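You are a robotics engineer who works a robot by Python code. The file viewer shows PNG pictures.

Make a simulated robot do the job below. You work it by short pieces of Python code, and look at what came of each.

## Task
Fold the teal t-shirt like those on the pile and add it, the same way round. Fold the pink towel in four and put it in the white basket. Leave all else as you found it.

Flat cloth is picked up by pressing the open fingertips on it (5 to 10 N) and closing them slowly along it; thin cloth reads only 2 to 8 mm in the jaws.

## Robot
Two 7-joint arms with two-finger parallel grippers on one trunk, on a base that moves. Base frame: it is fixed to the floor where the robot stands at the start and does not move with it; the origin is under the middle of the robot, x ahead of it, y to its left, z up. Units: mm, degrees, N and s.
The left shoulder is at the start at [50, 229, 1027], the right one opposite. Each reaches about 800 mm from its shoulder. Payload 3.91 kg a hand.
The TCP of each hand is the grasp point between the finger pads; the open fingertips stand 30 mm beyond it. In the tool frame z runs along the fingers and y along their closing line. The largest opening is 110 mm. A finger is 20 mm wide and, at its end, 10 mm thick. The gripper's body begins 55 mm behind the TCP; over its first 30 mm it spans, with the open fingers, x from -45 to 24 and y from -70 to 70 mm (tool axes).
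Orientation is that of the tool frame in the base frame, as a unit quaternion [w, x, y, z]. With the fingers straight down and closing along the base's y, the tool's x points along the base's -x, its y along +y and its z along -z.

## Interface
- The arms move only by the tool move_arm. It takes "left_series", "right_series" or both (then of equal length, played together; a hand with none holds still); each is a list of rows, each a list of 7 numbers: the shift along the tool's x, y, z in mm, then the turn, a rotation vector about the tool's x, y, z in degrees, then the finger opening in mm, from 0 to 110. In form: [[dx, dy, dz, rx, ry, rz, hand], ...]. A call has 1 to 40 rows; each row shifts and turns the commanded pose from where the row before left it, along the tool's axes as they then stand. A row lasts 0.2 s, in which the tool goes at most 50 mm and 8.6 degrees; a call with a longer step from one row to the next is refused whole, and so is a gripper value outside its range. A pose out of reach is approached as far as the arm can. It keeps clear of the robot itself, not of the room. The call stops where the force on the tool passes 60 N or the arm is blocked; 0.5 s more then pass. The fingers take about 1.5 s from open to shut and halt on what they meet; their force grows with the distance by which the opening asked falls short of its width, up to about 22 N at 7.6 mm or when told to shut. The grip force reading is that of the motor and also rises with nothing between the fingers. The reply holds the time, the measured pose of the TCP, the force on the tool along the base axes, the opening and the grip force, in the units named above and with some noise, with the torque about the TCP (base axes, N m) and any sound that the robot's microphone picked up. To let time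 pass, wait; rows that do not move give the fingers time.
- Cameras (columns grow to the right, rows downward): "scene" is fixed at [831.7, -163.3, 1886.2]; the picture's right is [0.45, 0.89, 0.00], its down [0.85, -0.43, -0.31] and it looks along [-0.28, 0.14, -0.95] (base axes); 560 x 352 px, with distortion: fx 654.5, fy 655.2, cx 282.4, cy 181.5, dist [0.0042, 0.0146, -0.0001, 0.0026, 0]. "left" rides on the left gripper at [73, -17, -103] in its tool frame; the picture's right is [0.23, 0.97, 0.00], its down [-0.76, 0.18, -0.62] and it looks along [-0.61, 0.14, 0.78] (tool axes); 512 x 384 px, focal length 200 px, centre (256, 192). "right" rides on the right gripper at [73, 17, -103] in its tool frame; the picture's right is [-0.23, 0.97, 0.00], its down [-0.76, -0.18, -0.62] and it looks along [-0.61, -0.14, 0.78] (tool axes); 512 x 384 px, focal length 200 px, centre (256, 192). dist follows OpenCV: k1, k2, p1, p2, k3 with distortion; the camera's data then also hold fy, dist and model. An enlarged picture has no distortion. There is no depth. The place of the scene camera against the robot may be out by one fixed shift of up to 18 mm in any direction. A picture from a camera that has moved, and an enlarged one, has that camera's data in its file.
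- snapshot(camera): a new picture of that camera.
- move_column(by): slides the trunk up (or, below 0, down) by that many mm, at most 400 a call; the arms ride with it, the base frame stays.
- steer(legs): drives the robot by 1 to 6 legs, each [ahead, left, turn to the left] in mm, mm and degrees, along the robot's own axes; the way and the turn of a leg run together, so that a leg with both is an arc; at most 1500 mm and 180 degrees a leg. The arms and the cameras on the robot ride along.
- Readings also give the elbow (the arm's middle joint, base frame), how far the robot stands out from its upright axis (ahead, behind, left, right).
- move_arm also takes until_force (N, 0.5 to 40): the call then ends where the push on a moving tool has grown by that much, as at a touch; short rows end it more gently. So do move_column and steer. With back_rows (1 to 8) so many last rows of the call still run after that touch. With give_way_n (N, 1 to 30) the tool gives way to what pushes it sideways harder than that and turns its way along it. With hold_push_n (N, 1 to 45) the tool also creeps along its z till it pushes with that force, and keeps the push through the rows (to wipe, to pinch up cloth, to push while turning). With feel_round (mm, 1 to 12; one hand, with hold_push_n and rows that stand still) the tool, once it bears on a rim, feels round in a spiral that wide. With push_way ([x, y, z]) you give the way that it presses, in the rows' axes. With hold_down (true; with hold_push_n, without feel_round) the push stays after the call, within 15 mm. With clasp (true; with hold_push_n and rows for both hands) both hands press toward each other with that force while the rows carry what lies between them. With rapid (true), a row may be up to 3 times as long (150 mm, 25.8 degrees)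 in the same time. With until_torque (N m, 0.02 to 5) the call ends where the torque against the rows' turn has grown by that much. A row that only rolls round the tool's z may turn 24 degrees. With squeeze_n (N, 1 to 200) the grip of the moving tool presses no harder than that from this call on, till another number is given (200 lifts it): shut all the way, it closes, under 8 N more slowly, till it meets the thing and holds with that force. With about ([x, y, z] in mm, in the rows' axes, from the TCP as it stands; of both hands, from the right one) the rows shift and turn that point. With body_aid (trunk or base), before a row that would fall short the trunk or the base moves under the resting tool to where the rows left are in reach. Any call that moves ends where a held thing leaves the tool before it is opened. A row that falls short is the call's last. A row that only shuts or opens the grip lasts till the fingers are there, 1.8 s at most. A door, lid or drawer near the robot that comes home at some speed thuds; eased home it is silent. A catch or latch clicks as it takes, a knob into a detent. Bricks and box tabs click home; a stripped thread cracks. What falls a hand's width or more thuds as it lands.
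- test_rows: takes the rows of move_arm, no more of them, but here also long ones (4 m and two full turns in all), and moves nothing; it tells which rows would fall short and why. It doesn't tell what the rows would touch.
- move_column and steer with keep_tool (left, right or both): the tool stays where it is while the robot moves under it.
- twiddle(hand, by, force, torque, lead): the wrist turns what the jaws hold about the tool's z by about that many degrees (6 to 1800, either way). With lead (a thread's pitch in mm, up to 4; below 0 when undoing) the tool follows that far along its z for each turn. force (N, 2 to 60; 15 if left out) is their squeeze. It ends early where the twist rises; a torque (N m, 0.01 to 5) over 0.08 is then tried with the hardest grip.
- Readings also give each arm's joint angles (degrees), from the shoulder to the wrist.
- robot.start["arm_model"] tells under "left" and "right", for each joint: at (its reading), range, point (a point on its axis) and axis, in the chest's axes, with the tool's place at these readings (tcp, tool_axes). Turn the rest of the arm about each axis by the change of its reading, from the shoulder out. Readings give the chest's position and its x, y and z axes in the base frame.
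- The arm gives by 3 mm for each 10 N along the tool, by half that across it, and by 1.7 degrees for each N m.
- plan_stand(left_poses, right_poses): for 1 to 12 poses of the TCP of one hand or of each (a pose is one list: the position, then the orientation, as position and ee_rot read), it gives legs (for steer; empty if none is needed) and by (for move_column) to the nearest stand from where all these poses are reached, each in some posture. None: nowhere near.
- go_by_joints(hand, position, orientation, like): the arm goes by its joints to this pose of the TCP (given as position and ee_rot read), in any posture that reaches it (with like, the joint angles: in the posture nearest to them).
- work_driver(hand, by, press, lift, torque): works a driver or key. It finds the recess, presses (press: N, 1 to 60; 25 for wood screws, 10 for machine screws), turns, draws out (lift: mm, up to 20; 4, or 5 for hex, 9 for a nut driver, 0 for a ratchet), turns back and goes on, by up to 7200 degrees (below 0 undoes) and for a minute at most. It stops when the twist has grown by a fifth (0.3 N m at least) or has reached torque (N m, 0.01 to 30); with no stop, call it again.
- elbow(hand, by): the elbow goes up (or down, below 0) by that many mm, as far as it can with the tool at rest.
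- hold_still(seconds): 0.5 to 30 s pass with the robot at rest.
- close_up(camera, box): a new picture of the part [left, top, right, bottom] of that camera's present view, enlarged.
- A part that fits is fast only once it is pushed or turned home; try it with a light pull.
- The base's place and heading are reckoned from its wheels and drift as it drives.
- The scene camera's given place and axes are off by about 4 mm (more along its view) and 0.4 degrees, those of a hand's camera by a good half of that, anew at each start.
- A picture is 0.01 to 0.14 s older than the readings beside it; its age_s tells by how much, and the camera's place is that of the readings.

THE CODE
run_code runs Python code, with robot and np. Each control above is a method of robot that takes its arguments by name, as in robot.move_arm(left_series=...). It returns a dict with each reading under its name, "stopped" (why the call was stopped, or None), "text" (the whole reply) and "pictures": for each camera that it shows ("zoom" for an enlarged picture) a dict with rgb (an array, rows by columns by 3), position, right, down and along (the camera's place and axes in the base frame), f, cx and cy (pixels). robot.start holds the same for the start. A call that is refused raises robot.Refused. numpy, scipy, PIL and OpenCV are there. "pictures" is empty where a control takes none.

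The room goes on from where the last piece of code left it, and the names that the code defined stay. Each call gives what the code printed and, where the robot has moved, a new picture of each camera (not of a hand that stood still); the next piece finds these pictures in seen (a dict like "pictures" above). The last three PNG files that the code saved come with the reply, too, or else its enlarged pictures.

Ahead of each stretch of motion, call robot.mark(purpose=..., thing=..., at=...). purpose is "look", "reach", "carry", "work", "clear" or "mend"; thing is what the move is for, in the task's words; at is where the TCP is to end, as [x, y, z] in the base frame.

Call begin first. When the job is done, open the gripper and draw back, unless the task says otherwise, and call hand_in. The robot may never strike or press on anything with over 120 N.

Request:
begin()

```text
The code runs in /workdir/runs/start0.
clock: 0.0
left_position: [401.3, 118.0, 999.1]
left_ee_rot: [0.002, -0.003, 1.0, -0.001]
left_force: [0.0, 0.0, 0.0]
left_ft_torque: [0.0, 0.0, 0.0]
left_gripper_width: 110.2
left_gripper_force: 0.1
left_joint angles: [115.8, 35.5, -91.3, 105.4, 113.9, -97.4, 71.5]
left_elbow: [287.9, 393.2, 1142.0]
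right_position: [357.2, -216.0, 987.9]
right_ee_rot: [0.004, 0.0, 1.0, 0.003]
right_force: [0.0, 0.0, 0.0]
right_ft_torque: [0.0, 0.0, 0.0]
right_gripper_width: 110.2
right_gripper_force: 0.1
right_joint angles: [122.4, 56.2, -97.2, 119.7, -64.8, 97.8, -115.7]
right_elbow: [211.0, -476.1, 1125.9]
trunk travel left (down, up): [-247.0, 256.0]
robot x, y, heading: [-0.1, 3.9, -0.1]
stands out: [440.0, 300.0, 450.0, 540.0]
chest position: [0.2, -0.1, 1027.2]
chest axes: [[1.0, 0.0, 0.0], [0.0, 1.0, 0.0], [0.0, 0.0, 1.0]]
at 0 s; pictures: scene, right, left
```

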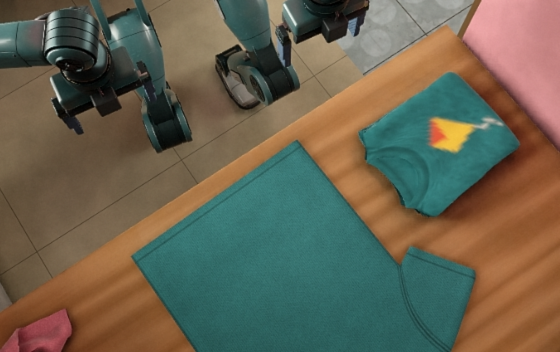

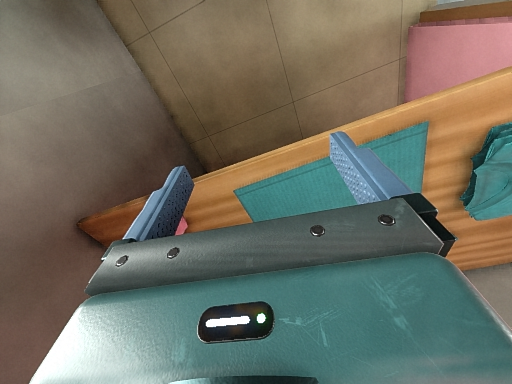

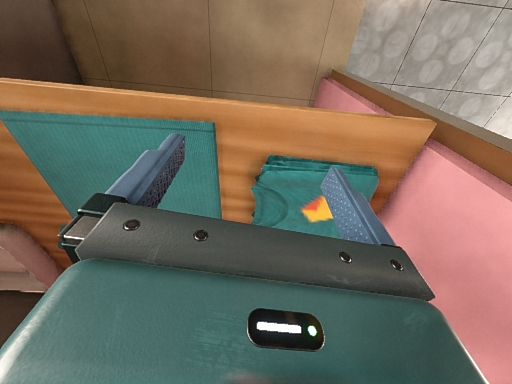

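```python
import numpy as np, cv2
from PIL import Image
S=robot.start
print(S.keys())
for k,v in S['pictures'].items():
    print(k,{a:(b if a!='rgb' else b.shape) for a,b in v.items()})
print(S['arm_model'])
def save(p,name,scale=1):
    im=Image.fromarray(np.asarray(p['rgb']).astype(np.uint8))
    if scale!=1: im=im.resize((int(im.width*scale),int(im.height*scale)),Image.LANCZOS)
    im.save(name)
save(S['pictures']['scene'],'s0.png',2.5)
save(S['pictures']['left'],'l0.png',2.5)
save(S['pictures']['right'],'r0.png',2.5)
```

```text
dict_keys(['stopped', 'text', 'clock', 'left_position', 'left_ee_rot', 'left_force', 'left_ft_torque', 'left_gripper_width', 'left_gripper_force', 'left_joint angles', 'left_elbow', 'right_position', 'right_ee_rot', 'right_force', 'right_ft_torque', 'right_gripper_width', 'right_gripper_force', 'right_joint angles', 'right_elbow', 'trunk travel left (down, up)', 'robot x, y, heading', 'stands out', 'chest position', 'chest axes', 'pictures', 'arm_model'])
scene {'position': array([ 831.7, -163.3, 1886.2]), 'right': array([0.448, 0.894, 0.   ]), 'down': array([ 0.8499, -0.4259, -0.3104]), 'along': array([-0.2775,  0.1391, -0.9506]), 'f': 654.5, 'cx': 282.4, 'cy': 181.5, 'fy': 655.2, 'dist': array([ 0.0042,  0.0146, -0.0001,  0.0026,  0.    ]), 'model': 'radial', 'age_s': 0.102, 'rgb': (352, 560, 3)}
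right {'position': array([ 283.2, -199.5, 1090.1]), 'right': array([0.2289, 0.9734, 0.0064]), 'down': array([ 0.7581, -0.1824,  0.6262]), 'along': array([ 0.6107, -0.1384, -0.7797]), 'f': 199.6, 'cx': 256.0, 'cy': 192.0, 'age_s': 0.054, 'rgb': (384, 512, 3)}
left {'position': array([ 328.1,  100.4, 1102.1]), 'right': array([-0.2322,  0.9727, -0.0021]), 'down': array([0.76  , 0.1827, 0.6236]), 'along': array([ 0.6071,  0.1432, -0.7817]), 'f': 199.6, 'cx': 256.0, 'cy': 192.0, 'age_s': 0.053, 'rgb': (384, 512, 3)}
{'left': {'at': [115.85, 35.54, -91.28, 105.39, 113.89, -97.37, 71.53], 'range': [[-66.0, 170.0], [-23.0, 147.0], [-147.0, 147.0], [2.0, 144.0], [-164.0, 164.0], [-115.0, 115.0], [-172.0, 172.0]], 'point': [[50.0, 164.6, 0.0], [50.0, 229.0, 0.0], [118.1, 283.1, 33.0], [287.7, 392.9, 114.6], [335.3, 309.7, 135.3], [400.4, 118.3, 162.0], [400.6, 118.2, 107.0]], 'axis': [[0.0, -1.0, 0.0], [-0.436, 0.0, 0.9], [-0.7323, -0.5813, -0.3548], [0.4242, 0.0181, -0.9054], [-0.3193, 0.9386, -0.1308], [-0.9466, -0.3224, -0.0026], [-0.0033, 0.0016, 1.0]], 'slides': [False, False, False, False, False, False, False], 'tcp': [401.0, 118.0, -28.0], 'tool_axes': [[-1.0, -0.0059, -0.0033], [-0.0058, 1.0, -0.0016], [0.0033, -0.0016, -1.0]]}, 'right': {'at': [122.37, 56.21, -97.19, 119.73, -64.82, 97.79, -115.75], 'range': [[-66.0, 170.0], [-23.0, 147.0], [-147.0, 147.0], [2.0, 144.0], [-164.0, 164.0], [-115.0, 115.0], [-172.0, 172.0]], 'point': [[50.0, -164.6, 0.0], [50.0, -229.0, 0.0], [93.7, -306.3, 27.7], [210.9, -475.6, 99.0], [267.9, -399.0, 121.3], [355.6, -217.2, 150.7], [356.0, -216.9, 95.7]], 'axis': [[0.0, -1.0, 0.0], [0.5354, 0.0, -0.8446], [0.4697, -0.8311, 0.2978], [-0.4434, 0.0696, 0.8936], [0.43, 0.8913, 0.1439], [-0.9004, 0.4351, -0.0044], [0.0077, 0.0057, -1.0]], 'slides':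 [False, False, False, False, False, False, False], 'tcp': [357.1, -216.1, -39.3], 'tool_axes': [[-1.0, 0.0008, -0.0077], [0.0008, 1.0, 0.0057], [0.0077, 0.0057, -1.0]]}}
at 0 s; pictures: s0.png, l0.png, r0.png
```

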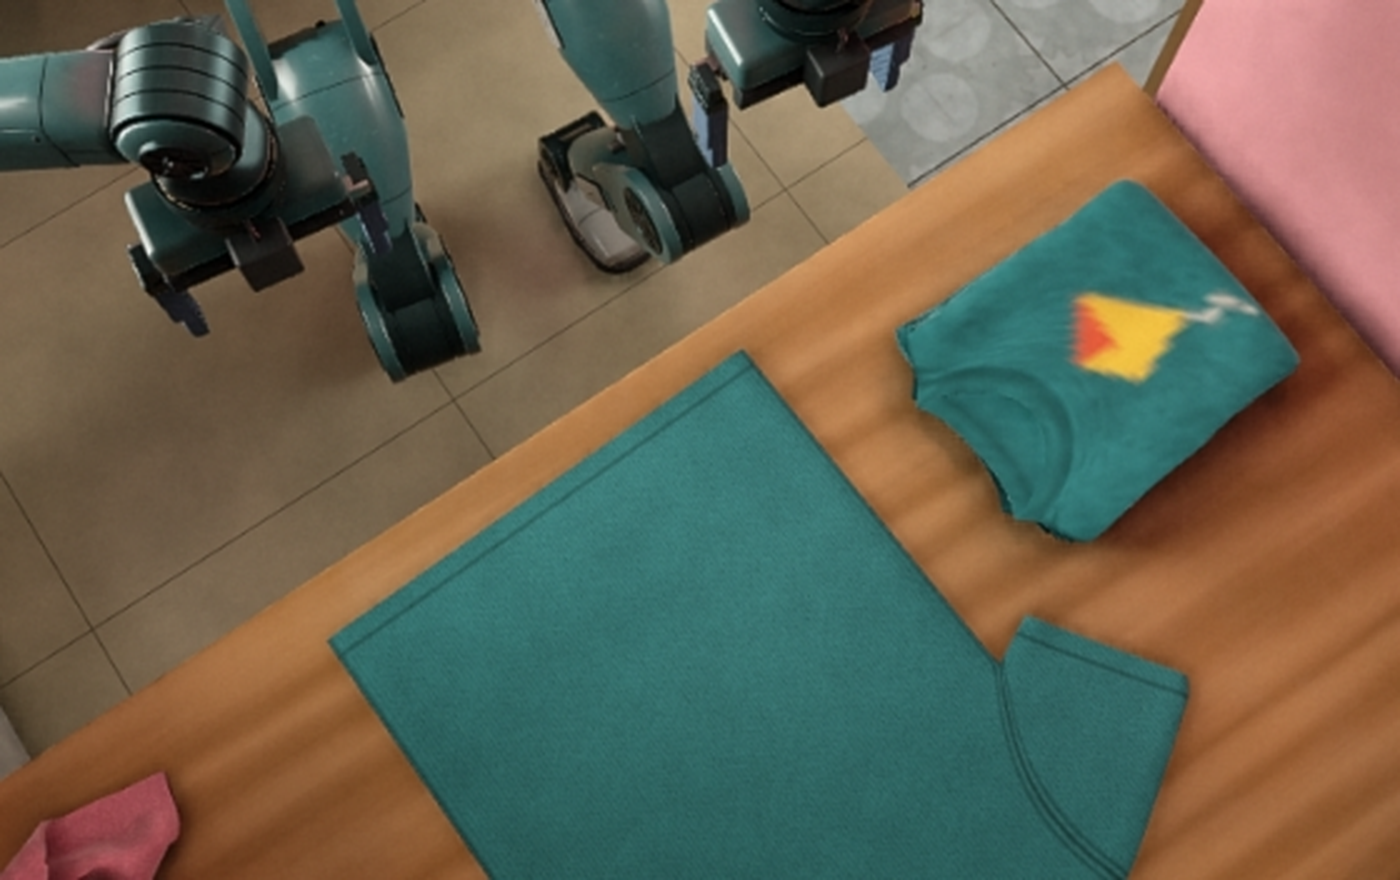

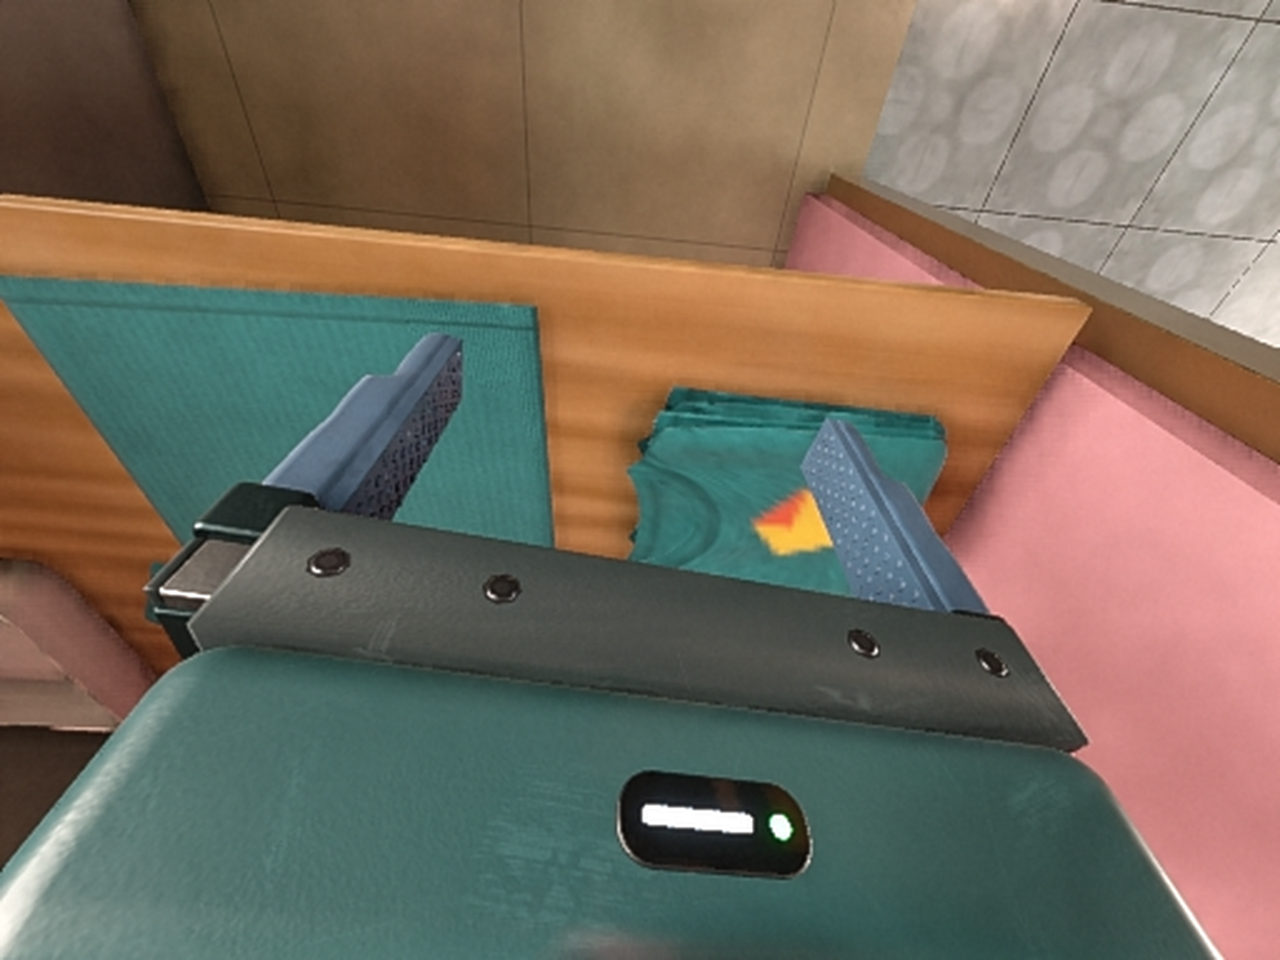

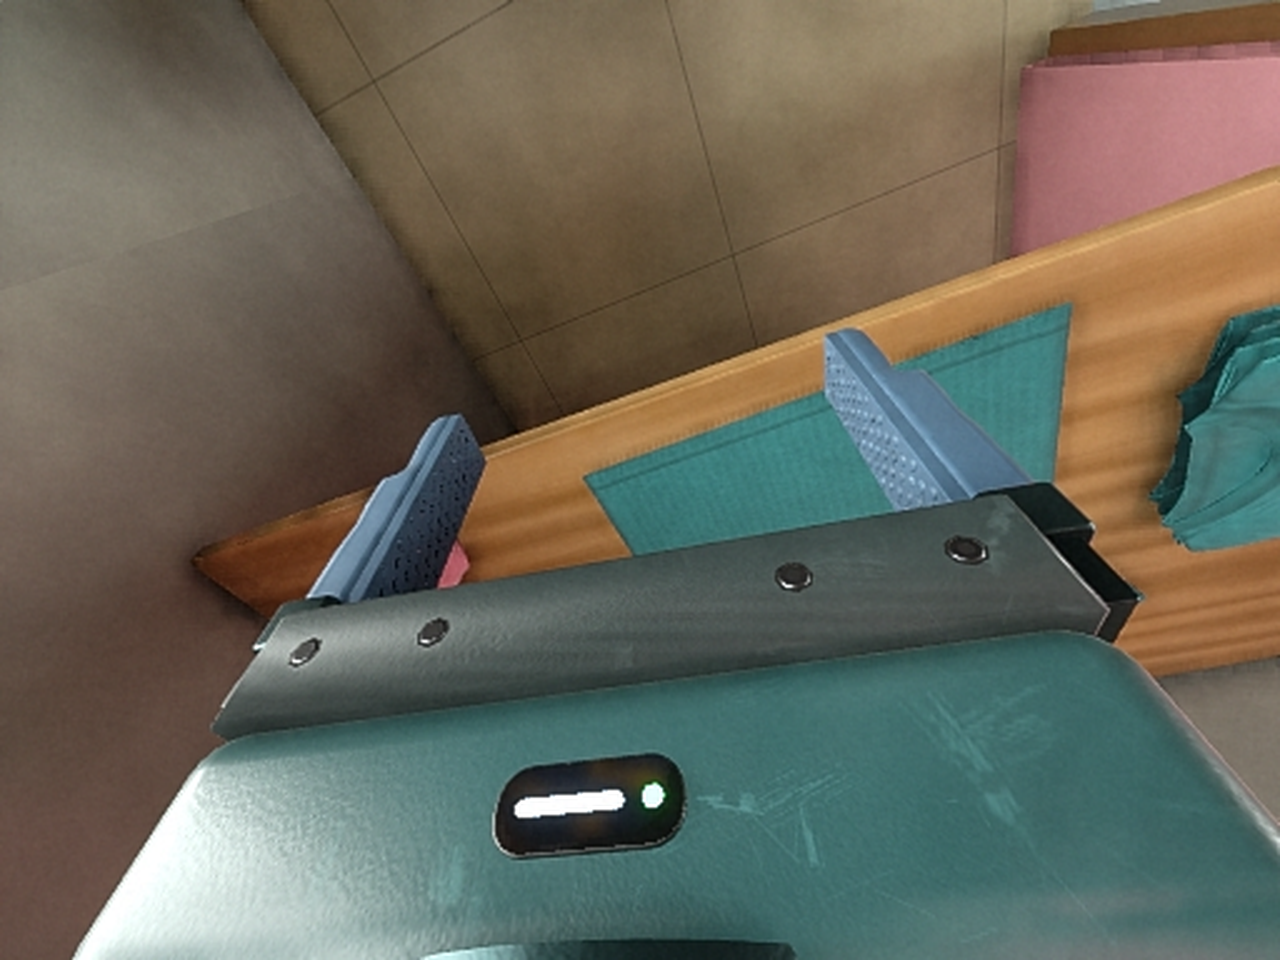

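```python
from scipy.spatial.transform import Rotation as R
def ray(p,u,v):
    fx=p['f']; fy=p.get('fy',fx)
    if 'dist' in p and p['dist'] is not None:
        K=np.array([[fx,0,p['cx']],[0,fy,p['cy']],[0,0,1.]])
        x,y=cv2.undistortPoints(np.array([[[u,v]]],float),K,np.array(p['dist'],float))[0,0]
    else:
        x=(u-p['cx'])/fx; y=(v-p['cy'])/fy
    d=np.array(p['right'])*x+np.array(p['down'])*y+np.array(p['along'])
    return np.array(p['position'],float), d/np.linalg.norm(d)
def onz(p,u,v,z):
    o,d=ray(p,u,v); return o+d*(z-o[2])/d[2]
def tri(obs):
    A=np.zeros((3,3));b=np.zeros(3);rs=[]
    for p,u,v in obs:
        o,d=ray(p,u,v);M=np.eye(3)-np.outer(d,d);A+=M;b+=M@o;rs.append((o,M))
    X=np.linalg.solve(A,b)
    return X.round(1),[round(float(np.linalg.norm(M@(X-o))),1) for o,M in rs]
def proj(p,X):
    X=np.asarray(X,float); D=X-np.array(p['position'])
    z=D@np.array(p['along']); x=D@np.array(p['right'])/z; y=D@np.array(p['down'])/z
    if 'dist' in p and p['dist'] is not None:
        k1,k2,p1,p2,k3=p['dist']; r2=x*x+y*y; g=1+k1*r2+k2*r2**2+k3*r2**3
        x,y=x*g+2*p1*x*y+p2*(r2+2*x*x), y*g+p1*(r2+2*y*y)+2*p2*x*y
    return p['cx']+p['f']*x, p['cy']+p.get('fy',p['f'])*y, z
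def top(p,z,xr=(300,1200),yr=(-1000,700),s=0.8,name=None,grid=100):
    # picture: up = +x, left = +y
    xs=np.arange(xr[1],xr[0],-1/s); ys=np.arange(yr[1],yr[0],-1/s)
    Y,X=np.meshgrid(ys,xs); P=np.stack([X,Y,np.full_like(X,z)],-1)
    u,v,w=proj(p,P); u=np.where(w>1,u,-10); v=np.where(w>1,v,-10)
    im=cv2.remap(np.asarray(p['rgb']).astype(np.uint8),u.astype(np.float32),v.astype(np.float32),cv2.INTER_CUBIC)
    im=np.ascontiguousarray(im)
    if grid:
        ov=im.copy()
        for x in range(int(np.ceil(xr[0]/grid))*grid,int(xr[1])+1,grid):
            r=int(round((xr[1]-x)*s)); cv2.line(ov,(0,r),(im.shape[1],r),(255,255,255),1); cv2.putText(im,str(x),(2,r-2),0,0.4,(255,255,0),1);cv2.putText(ov,str(x),(2,r-2),0,0.4,(255,255,0),1)
        for y in range(int(np.ceil(yr[0]/grid))*grid,int(yr[1])+1,grid):
            c=int(round((yr[1]-y)*s)); cv2.line(ov,(c,0),(c,im.shape[0]),(255,255,255),1); cv2.putText(im,str(y),(c+2,12),0,0.4,(255,255,0),1);cv2.putText(ov,str(y),(c+2,12),0,0.4,(255,255,0),1)
        im=cv2.addWeighted(im,0.7,ov,0.3,0)
    if name: Image.fromarray(im).save(name)
    return im
P0=S['pictures']; sc,lc,rc=P0['scene'],P0['left'],P0['right']
k=2.5
f=lambda a:(a+0.5)/k-0.5
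print('hem L',tri([(sc,f(744),f(350)),(lc,f(537),f(307)),(rc,f(1072),f(303))]))
print('hem L',tri([(lc,f(537),f(307)),(rc,f(1072),f(303))]))
print('hem R',tri([(sc,f(329),f(640)),(rc,f(583),f(477))]))
print('table corner',tri([(sc,f(1116),f(62)),(lc,f(1091),f(308))]))
print('kite',tri([(sc,f(1078),f(297)),(lc,f(808),f(490))]),tri([(sc,f(1138),f(380)),(lc,f(778),f(556))]))
```

```text
hem L (array([454.1,  56.1, 771.2]), [8.0, 5.0, 8.8])
hem L (array([463.7,  57.9, 755.8]), [0.0, 0.0])
hem R (array([ 511.7, -295.6,  780.2]), [2.3, 2.3])
table corner (array([369.3, 417.8, 778. ]), [5.7, 5.7])
kite (array([532.1, 280. , 813.1]), [2.1, 2.1]) (array([604.8, 286.2, 812.9]), [1.4, 1.4])
at 0 s; pictures: none, as the robot has not moved
```

```python
top(sc,770,(250,1200),(-800,700),0.9,'t_sc.png')
z1=robot.close_up(camera='scene',box=[340,55,540,230])
print({a:(b if a!='rgb' else b.shape) for a,b in z1['pictures']['zoom'].items()})
save(z1['pictures']['zoom'],'z1.png',2)
z2=robot.close_up(camera='left',box=[240,140,400,260])
save(z2['pictures']['zoom'],'z2.png',2)
```

```text
{'position': array([ 831.7, -163.3, 1886.2]), 'right': array([0.448, 0.894, 0.   ]), 'down': array([ 0.8499, -0.4259, -0.3104]), 'along': array([-0.2775,  0.1391, -0.9506]), 'f': 1311.4, 'cx': -24.8, 'cy': 252.9, 'age_s': 0.102, 'rgb': (350, 560, 3)}
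at 0 s; pictures: t_sc.png, z1.png, z2.png
```

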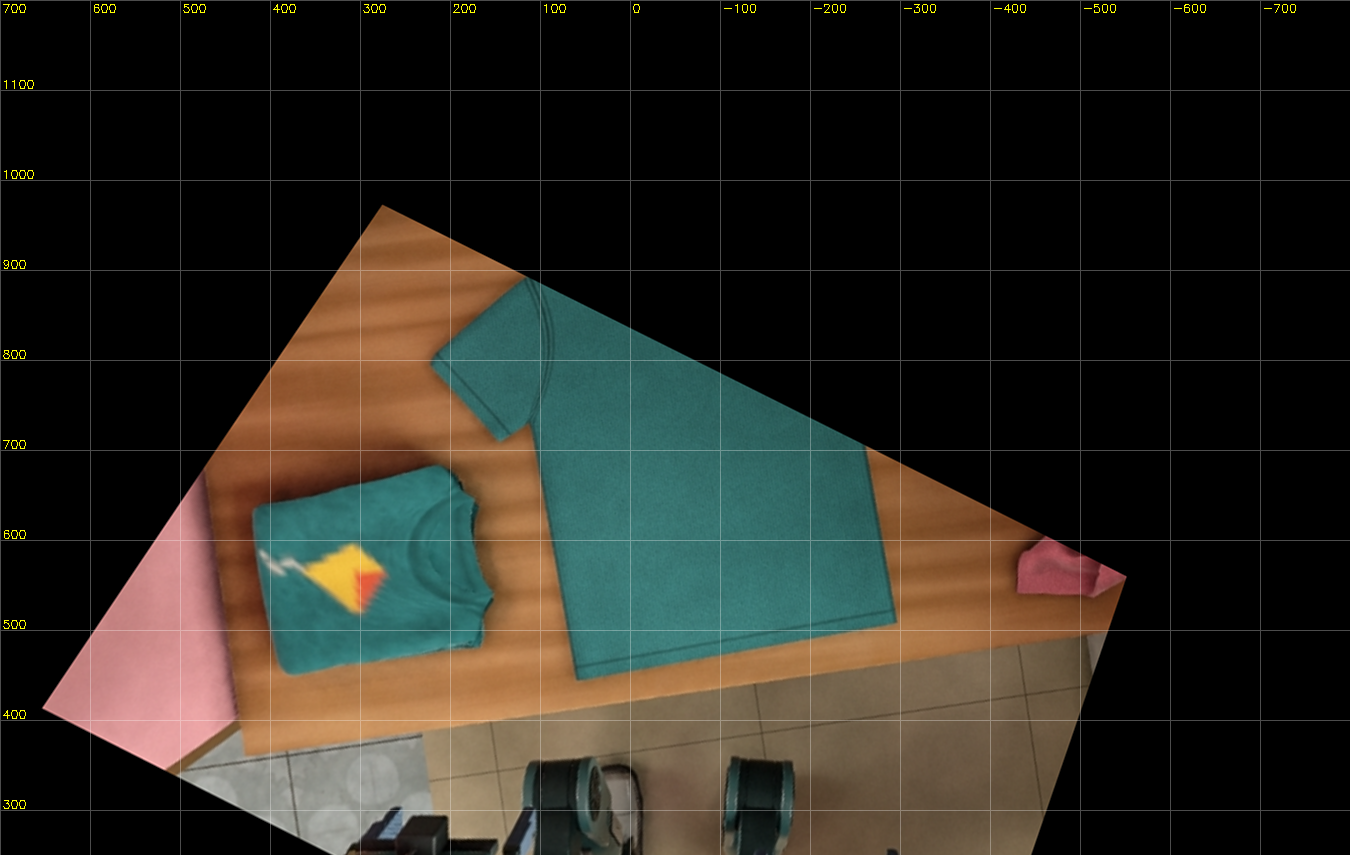

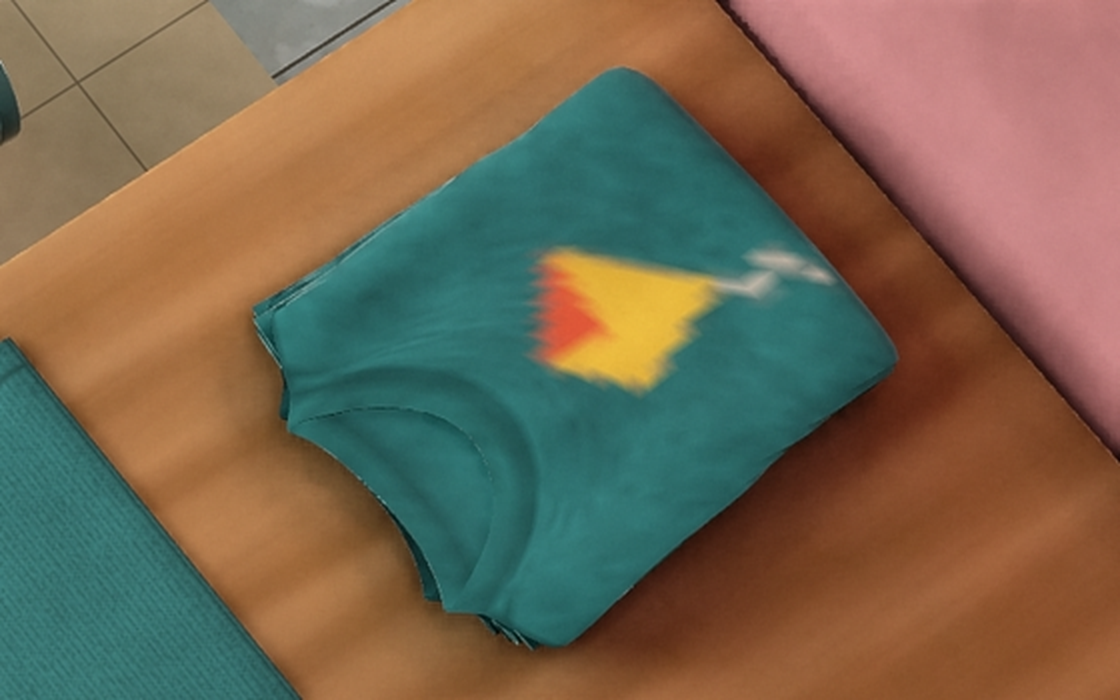

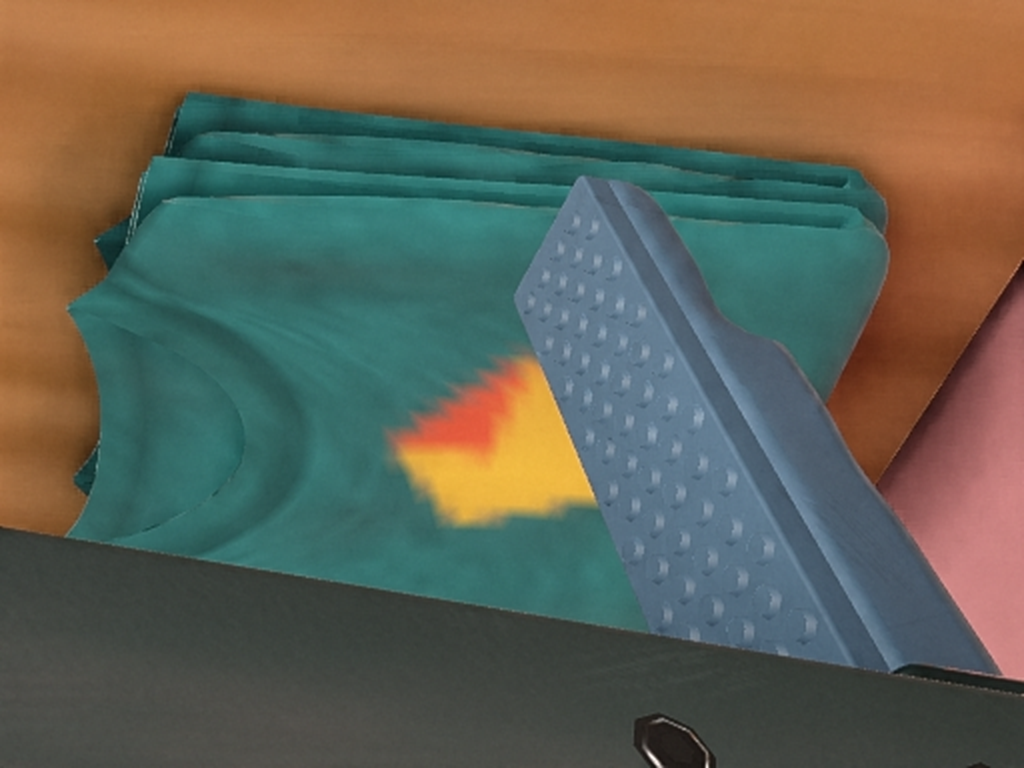

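```python
z=robot.close_up(camera='right',box=[440,105,512,235]); save(z['pictures']['zoom'],'z1.png',2); zr_pile=z['pictures']['zoom']
z=robot.close_up(camera='scene',box=[0,0,320,170]); save(z['pictures']['zoom'],'z2.png',2)
z=robot.close_up(camera='left',box=[0,180,140,340]); save(z['pictures']['zoom'],'z3.png',2)
```

```text
at 0 s; pictures: z1.png, z2.png, z3.png
```

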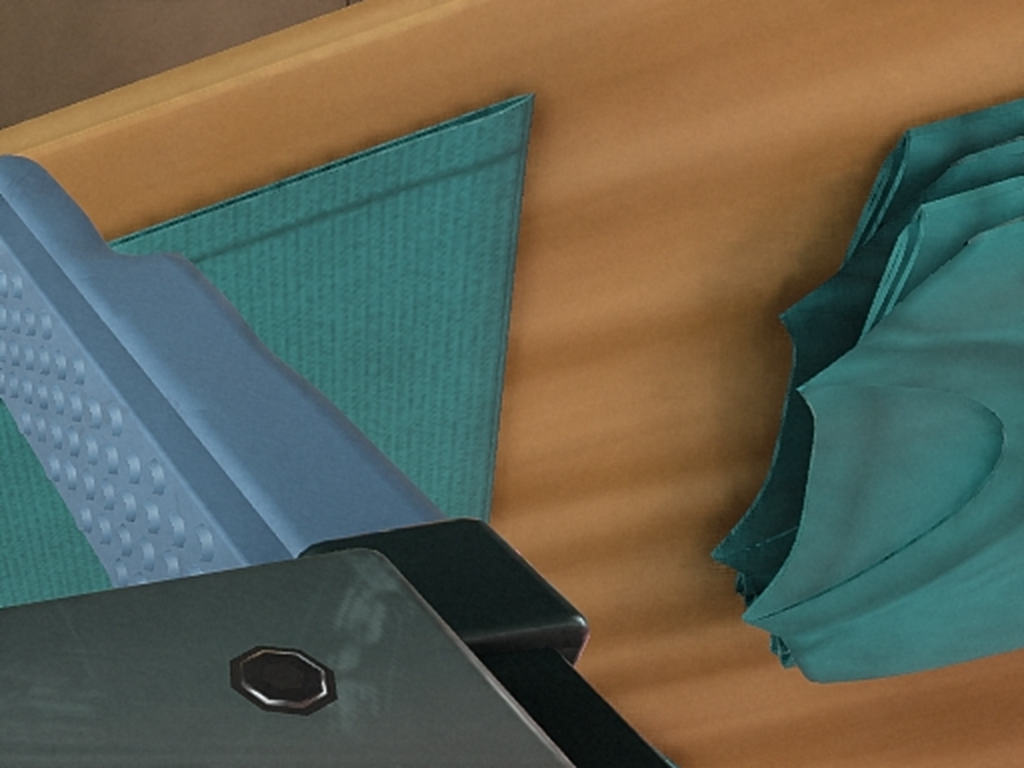

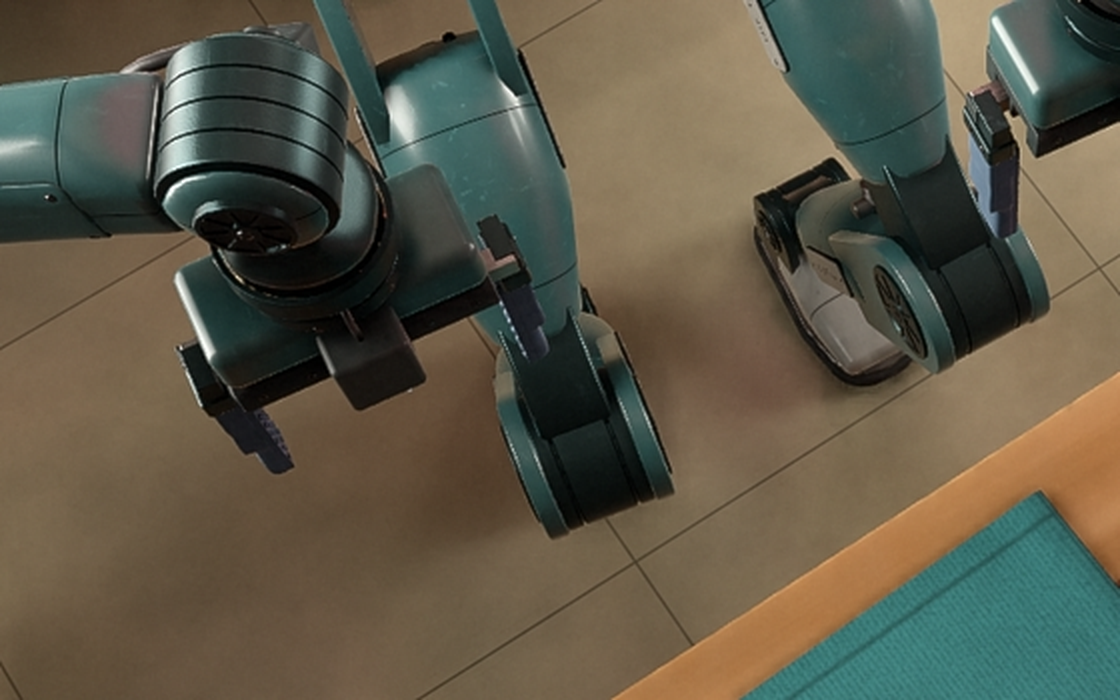

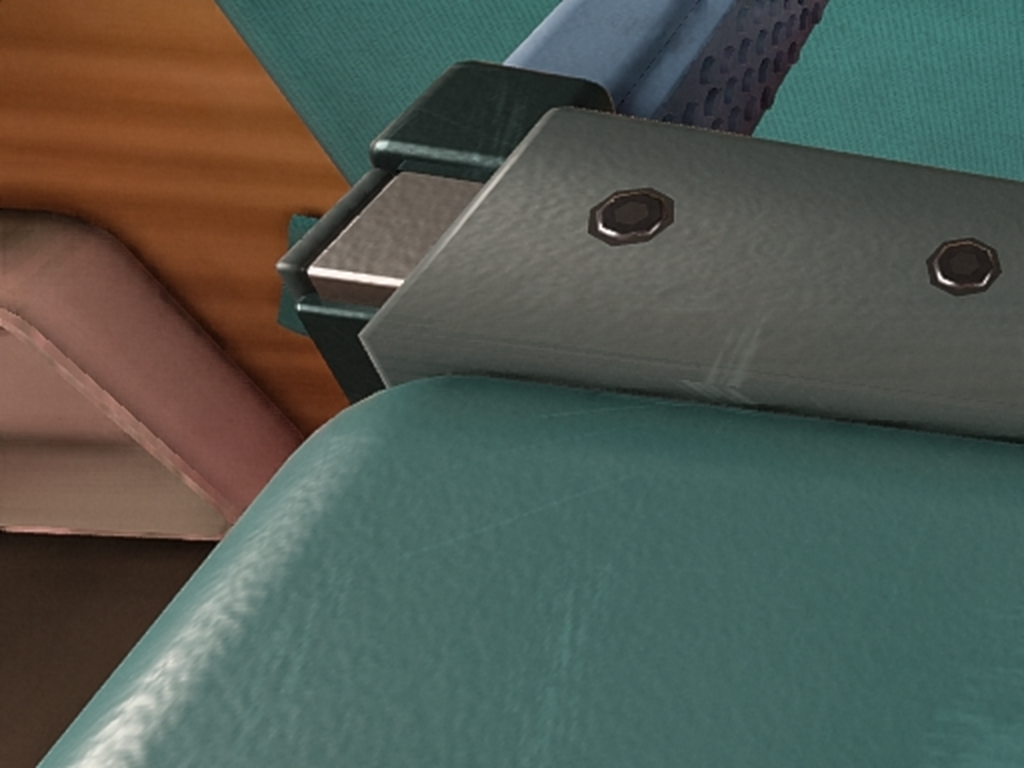

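```python
from scipy.spatial.transform import Slerp
from scipy.optimize import least_squares
last=S
def q2R(q): return R.from_quat([q[1],q[2],q[3],q[0]])
def R2q(r):
    q=r.as_quat(); return [float(q[3]),float(q[0]),float(q[1]),float(q[2])]
RD=R.from_matrix(np.diag([-1.,1,-1]))
def ori(yaw=0,pitch=0,roll=0):
    # yaw about z; pitch>0: fingers point ahead; roll>0: fingers point to the left (about the yawed x)
    return R.from_euler('z',yaw,degrees=True)*R.from_euler('x',roll,degrees=True)*R.from_euler('y',-pitch,degrees=True)*RD
def pose(h,r=None):
    r=r or last
    return np.array(r[h+'_position'],float), q2R(r[h+'_ee_rot'])
def torows(p0,r0,pts):
    rows=[]
    for p,r,g in pts:
        d=r0.inv().apply(np.asarray(p,float)-p0); w=(r0.inv()*r).as_rotvec(degrees=True)
        rows.append([float(x) for x in (*d,*w,g)]); p0=np.asarray(p,float); r0=r
    return rows
def line(p0,r0,p1,r1,n,g0,g1=None,ease=False):
    g1=g0 if g1 is None else g1
    sl=Slerp([0,1],R.concatenate([r0,r1])); out=[]
    for i in range(1,n+1):
        t=i/n
        if ease: t=0.5*t+0.5*(3*t*t-2*t**3)
        out.append((np.asarray(p0,float)*(1-t)+np.asarray(p1,float)*t,sl(t),g0+(g1-g0)*t))
    return out
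print(ori(0,30).apply([0,0,1]),ori(0,0,30).apply([0,0,1]))
p,r=pose('left')
for z in (1000,850,750):
    pts=line(p,r,[330,0,z],ori(),6,110)+line([330,0,z],ori(),[90,0,z],ori(),24,110)
    t=robot.test_rows(left_series=torows(p,r,pts)); print(z,t['text'])
print(t.keys())
```

```text
[ 0.5        0.        -0.8660254] [ 0.         0.5       -0.8660254]
1000 left hand would fall short: row 17, 18, 19, 20, 21, 22, 23, 24, 25, 26, 27, 28, 29, 30 (row 17: the arm would meet the robot's body; short by 10.0 mm and 0.0 degrees; no clear posture reaches the last pose from here; it does with the base -141.0 mm ahead and 141.0 to the left; with body_aid the robot looks for a place from which the rows are in reach)
850 left hand would fall short: row 15, 16, 17, 18, 19, 20, 21, 22, 23, 24, 25, 26, 27, 28, 29, 30 (row 15: the arm would meet the robot's body; short by 4.0 mm and 0.0 degrees; no clear posture reaches the last pose from here; it does with the base -141.0 mm ahead and 141.0 to the left; with body_aid the robot looks for a place from which the rows are in reach)
750 left hand would fall short: row 16, 17, 18, 19, 20, 21, 22, 23, 24, 25, 26, 27, 28, 29, 30 (row 16: the arm would meet the robot's body; short by 4.0 mm and 0.0 degrees; no clear posture reaches the last pose from here; it does with the base -141.0 mm ahead and 141.0 to the left; with body_aid the robot looks for a place from which the rows are in reach)
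dict_keys(['stopped', 'text', 'left hand would fall short', 'pictures'])
at 0 s; pictures: scene
```

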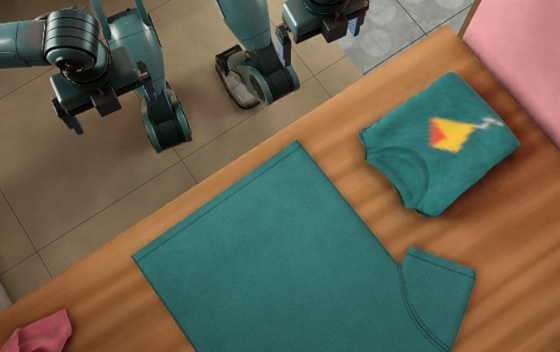

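```python
import re
p,r=pose('left')
for z in (700,660,620):
  for y in (0,90):
    pts=line(p,r,[330,y,z],ori(0,0,-20),6,110)+line([330,y,z],ori(0,0,-20),[90,y,z],ori(0,0,-20),24,110)
    t=robot.test_rows(left_series=torows(p,r,pts)); print(z,y,re.findall(r'\(row.*?degrees',t['text']))
AM=S['arm_model']
def fk(h,q,full=False):
    m=AM[h]; Rm=np.eye(3); t=np.zeros(3); pts=[]
    for i in range(7):
        a=np.array(m['axis'][i]);a=a/np.linalg.norm(a); c=np.array(m['point'][i])
        pts.append(Rm@c+t)
        Ri=R.from_rotvec(a*np.radians(q[i]-m['at'][i])).as_matrix()
        t=Rm@(c-Ri@c)+t; Rm=Rm@Ri
    P=Rm@np.array(m['tcp'])+t; Rt=Rm@np.array(m['tool_axes']).T
    return (P,Rt,pts) if full else (P,Rt)
for h in ('left','right'):
    P,Rt,pts=fk(h,AM[h]['at'],True); print(h,P,Rt.round(3),pose(h)[1].as_matrix().round(3))
    print([round(np.linalg.norm(pts[i]-pts[j]),1) for i,j in ((1,3),(3,5))])
    for e in (2,10,20,30,45,60):
        q=list(AM[h]['at']);q[3]=e;P,Rt,pts=fk(h,q,True);print(e,round(np.linalg.norm(pts[5]-pts[1])),end='; ')
    print()
```

```text
700 0 ["(row 19: the arm would meet the robot's body; short by 10.0 mm and 0.0 degrees"]
700 90 ['(row 19: joint 4 at its end (1 is at the shoulder); short by 10.0 mm and 0.0 degrees']
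660 0 ["(row 19: the arm would meet the robot's body; short by 10.0 mm and 0.0 degrees"]
660 90 ["(row 19: the arm would meet the robot's body; short by 10.0 mm and 0.0 degrees"]
620 0 ["(row 16: the arm would meet the robot's body; short by 4.0 mm and 0.0 degrees"]
620 90 ["(row 16: the arm would meet the robot's body; short by 4.0 mm and 0.0 degrees"]
left [401. 118. -28.] [[-1.    -0.006  0.003]
 [-0.006  1.    -0.002]
 [-0.003 -0.002 -1.   ]] [[-1.    -0.006  0.004]
 [-0.006  1.    -0.002]
 [-0.004 -0.002 -1.   ]]
[np.float64(310.6), np.float64(300.6)]
2 611; 10 611; 20 608; 30 600; 45 579; 60 548; 
right [ 357.1 -216.1  -39.3] [[-1.     0.001  0.008]
 [ 0.001  1.     0.006]
 [-0.008  0.006 -1.   ]] [[-1.    -0.     0.008]
 [ 0.     1.     0.006]
 [-0.008  0.006 -1.   ]]
[np.float64(310.6), np.float64(300.6)]
2 611; 10 611; 20 608; 30 600; 45 579; 60 548;
at 0 s; pictures: scene
```

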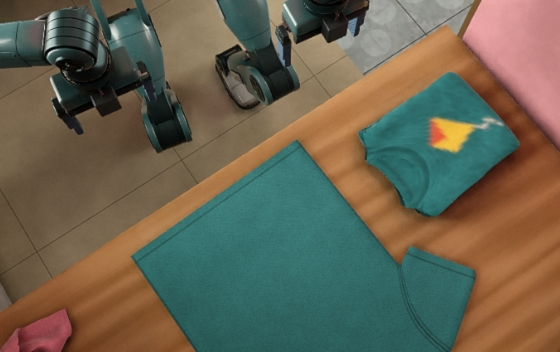

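```python
for uv in ((245,0),(400,250),(520,425)): print('wall foot',onz(rc,f(uv[0]),f(uv[1]),0).round())
for z in (755,770):
  print(z,'table right corner',onz(rc,f(193),f(558),z).round(),' left corner',onz(lc,f(1091),f(308),z).round(),onz(sc,f(1116),f(62),z).round())
  print(' hemL',onz(lc,f(537),f(307),z).round(),onz(rc,f(1072),f(303),z).round(),onz(sc,f(744),f(350),z).round())
  print(' hemR',onz(rc,f(583),f(477),z).round(),onz(sc,f(329),f(640),z).round())
  print(' edge',onz(rc,f(760),f(349),z).round(),onz(lc,f(300),f(224),z).round(),onz(sc,f(490),f(461),z).round())
print('bed foot',onz(lc,f(832),f(175),0).round(),onz(lc,f(808),f(195),0).round(),onz(lc,f(1280),f(350),0).round(), onz(rc,f(1050),f(32),0).round(),onz(rc,f(1022),f(68),0).round())
print(tri([(lc,f(832),f(175)),(rc,f(1050),f(32))]),tri([(lc,f(808),f(195)),(rc,f(1022),f(68))]))
a=top(lc,765,(300,900),(-500,550),1.2);b=top(rc,765,(300,900),(-500,550),1.2);c=top(sc,765,(300,900),(-500,550),1.2)
Image.fromarray(a).save('a.png');Image.fromarray(b).save('b.png');Image.fromarray(c).save('c.png')
```

```text
wall foot [  47. -776.    0.]
wall foot [ 435. -732.    0.]
wall foot [ 886. -652.    0.]
755 table right corner [ 538. -706.  755.]  left corner [375. 433. 755.] [355. 435. 755.]
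 hemL [464.  58. 755.] [464.  59. 755.] [441.  63. 755.]
 hemR [ 530. -306.  755.] [ 505. -296.  755.]
 edge [ 448. -149.  755.] [446. -93. 755.] [ 435. -141.  755.]
770 table right corner [ 526. -683.  770.]  left corner [373. 419. 770.] [362. 427. 770.]
 hemL [458.  60. 770.] [456.  47. 770.] [446.  60. 770.]
 hemR [ 519. -301.  770.] [ 509. -295.  770.]
 edge [ 441. -151.  770.] [441. -85. 770.] [ 441. -141.  770.]
bed foot [378. 483.   0.] [419. 453.   0.] [ 457. 1660.    0.] [378. 472.   0.] [417. 438.   0.]
(array([380.6, 496. , -38.7]), [1.1, 1.1]) (array([423.7, 471. , -56.2]), [0.0, 0.0])
at 0 s; pictures: a.png, b.png, c.png
```

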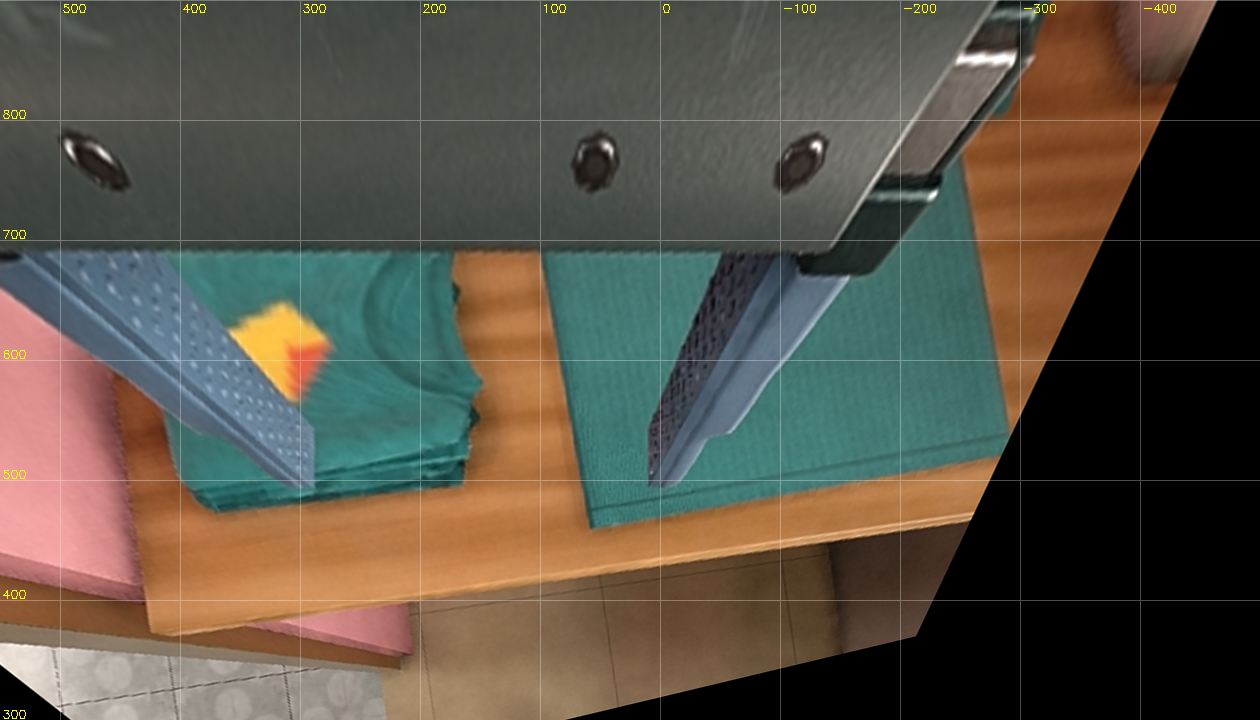

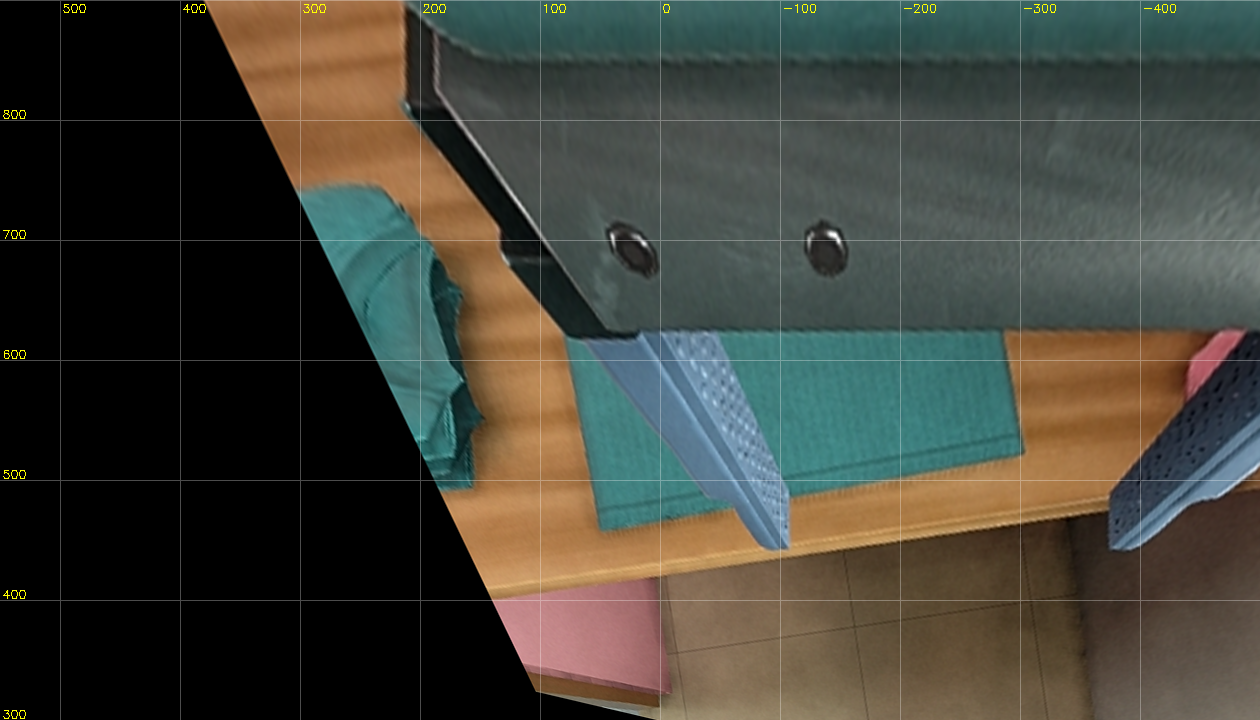

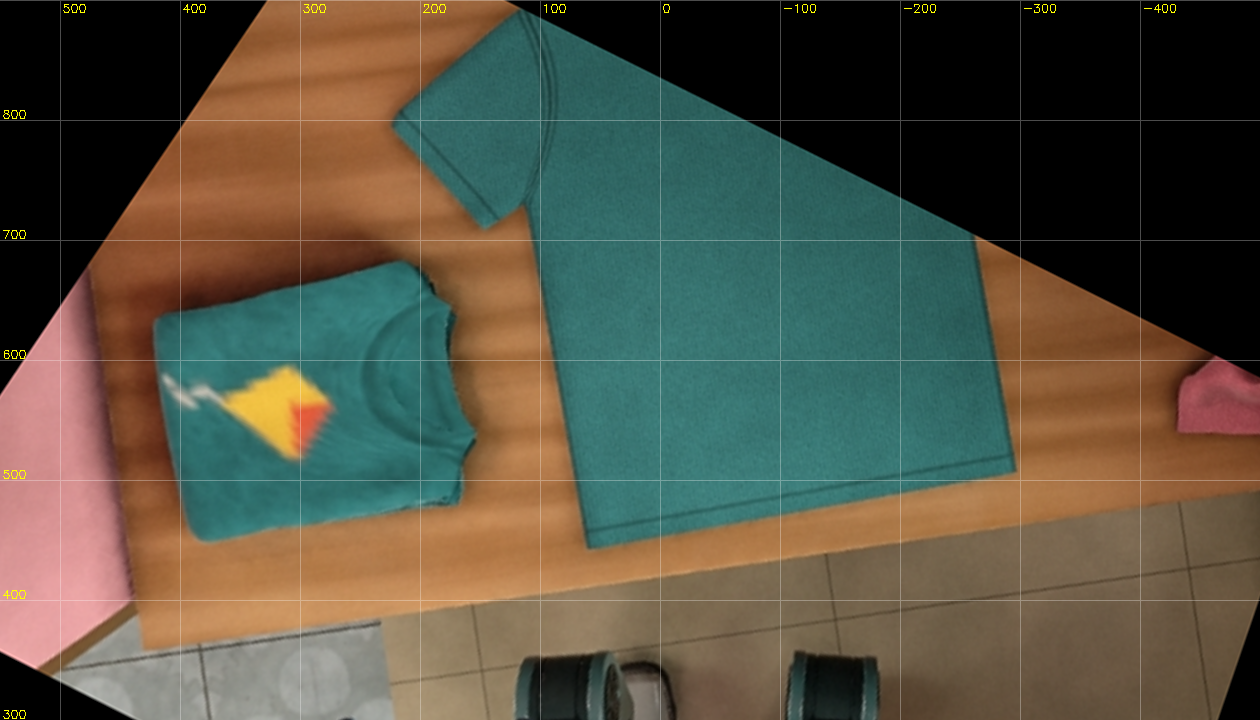

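```python
def tip2tcp(tip,r,w=0):
    # tip: middle of the finger ends; raised so that the lowest edge is at tip z
    M=r.as_matrix(); t=np.array(tip,float).copy(); t[2]+=10*abs(M[2,0])+(w/2+10 if w else 0)*abs(M[2,1])
    return t-30*M[:,2]
def seq(h,ways,ns,start=None):
    p,r=start or pose(h); p0,r0=p,r; pts=[]
    for (tip,o,g),n in zip(ways,ns):
        q=tip2tcp(tip,o); pts+=line(p,r,q,o,n,g); p,r=q,o
    return torows(p0,r0,pts)
ZT=760
o25=ori(0,25)
Lw=[([615,225,ZT+60],o25,50),([615,225,ZT],o25,50),([615,65,ZT+150],o25,0),([615,-95,ZT+10],o25,0),([560,-50,ZT+150],o25,50),([290,0,ZT+150],ori(),50),([272,-195,ZT+60],ori(),50),([272,-195,ZT],ori(),50),([272,-125,ZT+70],ori(),0),([272,-55,ZT+10],ori(),0)]
Rw=[([272,135,ZT+60],ori(),50),([272,135,ZT],ori(),50),([272,65,ZT+70],ori(),0),([272,-5,ZT+10],ori(),0),([300,-250,ZT+150],ori(),50),([560,-300,ZT+150],o25,50),([615,-285,ZT+60],o25,50),([615,-285,ZT],o25,50),([615,-125,ZT+150],o25,0),([615,35,ZT+10],o25,0)]
ns=[6,2,4,4,4,4,4,2,4,4]
t=robot.test_rows(left_series=seq('left',Lw,ns),right_series=seq('right',Rw,ns)); print(np.cumsum(ns)); print(t['text'])
```

```text
[ 6  8 12 16 20 24 28 30 34 38]
every row is in reach
at 0 s; pictures: scene
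```

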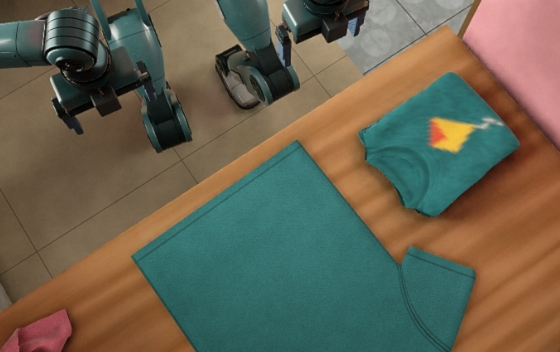

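```python
for yw,pt,X in ((45,35,690),(45,30,690),(35,30,700),(45,35,710),(60,30,690)):
    oL=ori(-yw,pt);oR=ori(yw,pt)
    Lw=[([X-50,45,ZT+100],oL,50),([X,40,ZT],oL,50),([480,40,ZT+200],oL,0),([290,40,ZT+20],ori(-yw,10),0)]
    Rw=[([X-50,-105,ZT+100],oR,50),([X,-100,ZT],oR,50),([480,-100,ZT+200],oR,0),([290,-100,ZT+20],ori(yw,10),0)]
    ns=[10,4,8,8]
    t=robot.test_rows(left_series=seq('left',Lw,ns),right_series=seq('right',Rw,ns)); print(yw,pt,X,t['text'][:700])
```

```text
45 35 690 right hand would fall short: row 10, 11, 12, 13, 14, 30 (row 10: joint 7 at its end (1 is at the shoulder); short by 31.0 mm and 6.0 degrees; another posture of the arm reaches the last pose; with body_aid the robot looks for a place from which the rows are in reach)
45 30 690 right hand would fall short: row 9, 10, 11, 12, 13, 14, 30 (row 9: joint 7 at its end (1 is at the shoulder); short by 4.0 mm and 1.0 degrees; another posture of the arm reaches the last pose; with body_aid the robot looks for a place from which the rows are in reach)
35 30 700 right hand would fall short: row 12, 13, 14, 30 (row 12: joint 7 at its end (1 is at the shoulder); short by 19.0 mm and 0.0 degrees; another posture of the arm reaches the last pose; with body_aid the robot looks for a place from which the rows are in reach)
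45 35 710 right hand would fall short: row 9, 10, 11, 12, 13, 14, 30 (row 9: joint 7 at its end (1 is at the shoulder); short by 11.0 mm and 2.0 degrees; another posture of the arm reaches the last pose; with body_aid the robot looks for a place from which the rows are in reach)
60 30 690 right hand would fall short: row 8, 9, 10, 11, 12, 13, 14, 29, 30 (row 8: joint 7 at its end (1 is at the shoulder); short by 28.0 mm and 6.0 degrees; another posture of the arm reaches the last pose; with body_aid the robot looks for a place from which the rows are in reach)
at 0 s; pictures: scene
```

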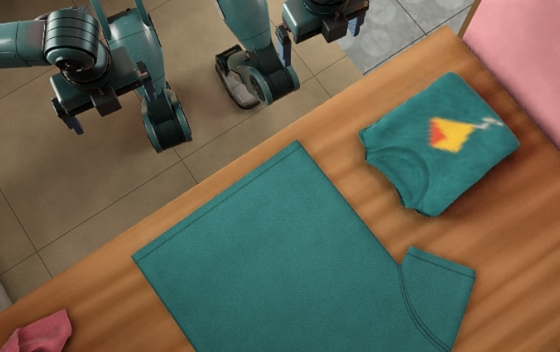

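```python
def show(r):
    global last
    last=r
    keys=['stopped','clock','left_position','left_ee_rot','left_force','left_gripper_width','left_gripper_force','left_joint angles','left_elbow','right_position','right_ee_rot','right_force','right_gripper_width','right_gripper_force','right_joint angles','right_elbow','robot x, y, heading','chest position','stands out']
    print(r['text'])
    return r
robot.mark(purpose='reach',thing='teal t-shirt',at=[617,49,999])
r=show(robot.steer(legs=[[230,-162,10]]))
```

```text
clock: 2.2
left_position: [613.6, 39.3, 999.3]
left_ee_rot: [0.002, -0.084, 0.996, -0.001]
left_force: [0.0, 0.7, -0.1]
left_ft_torque: [-0.1, 0.0, -0.01]
left_gripper_width: 110.2
left_gripper_force: 0.1
left_joint angles: [115.8, 35.5, -91.3, 105.4, 113.9, -97.4, 71.5]
left_elbow: [458.0, 292.0, 1141.9]
right_position: [623.9, -297.5, 988.1]
right_ee_rot: [0.003, -0.08, 0.997, 0.003]
right_force: [0.2, -0.1, 0.0]
right_ft_torque: [0.0, 0.02, 0.0]
right_gripper_width: 110.2
right_gripper_force: 0.1
right_joint angles: [122.4, 56.2, -97.2, 119.7, -64.8, 97.8, -115.8]
right_elbow: [522.0, -577.0, 1126.0]
trunk travel left (down, up): [-247.0, 256.0]
robot x, y, heading: [237.6, -143.4, 9.3]
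stands out: [440.0, 300.0, 450.0, 540.0]
chest position: [236.7, -141.7, 1027.4]
chest axes: [[0.987, 0.161, 0.0001], [-0.161, 0.987, -0.0001], [-0.0001, 0.0001, 1.0]]
at 2 s; pictures: scene, right, left
```

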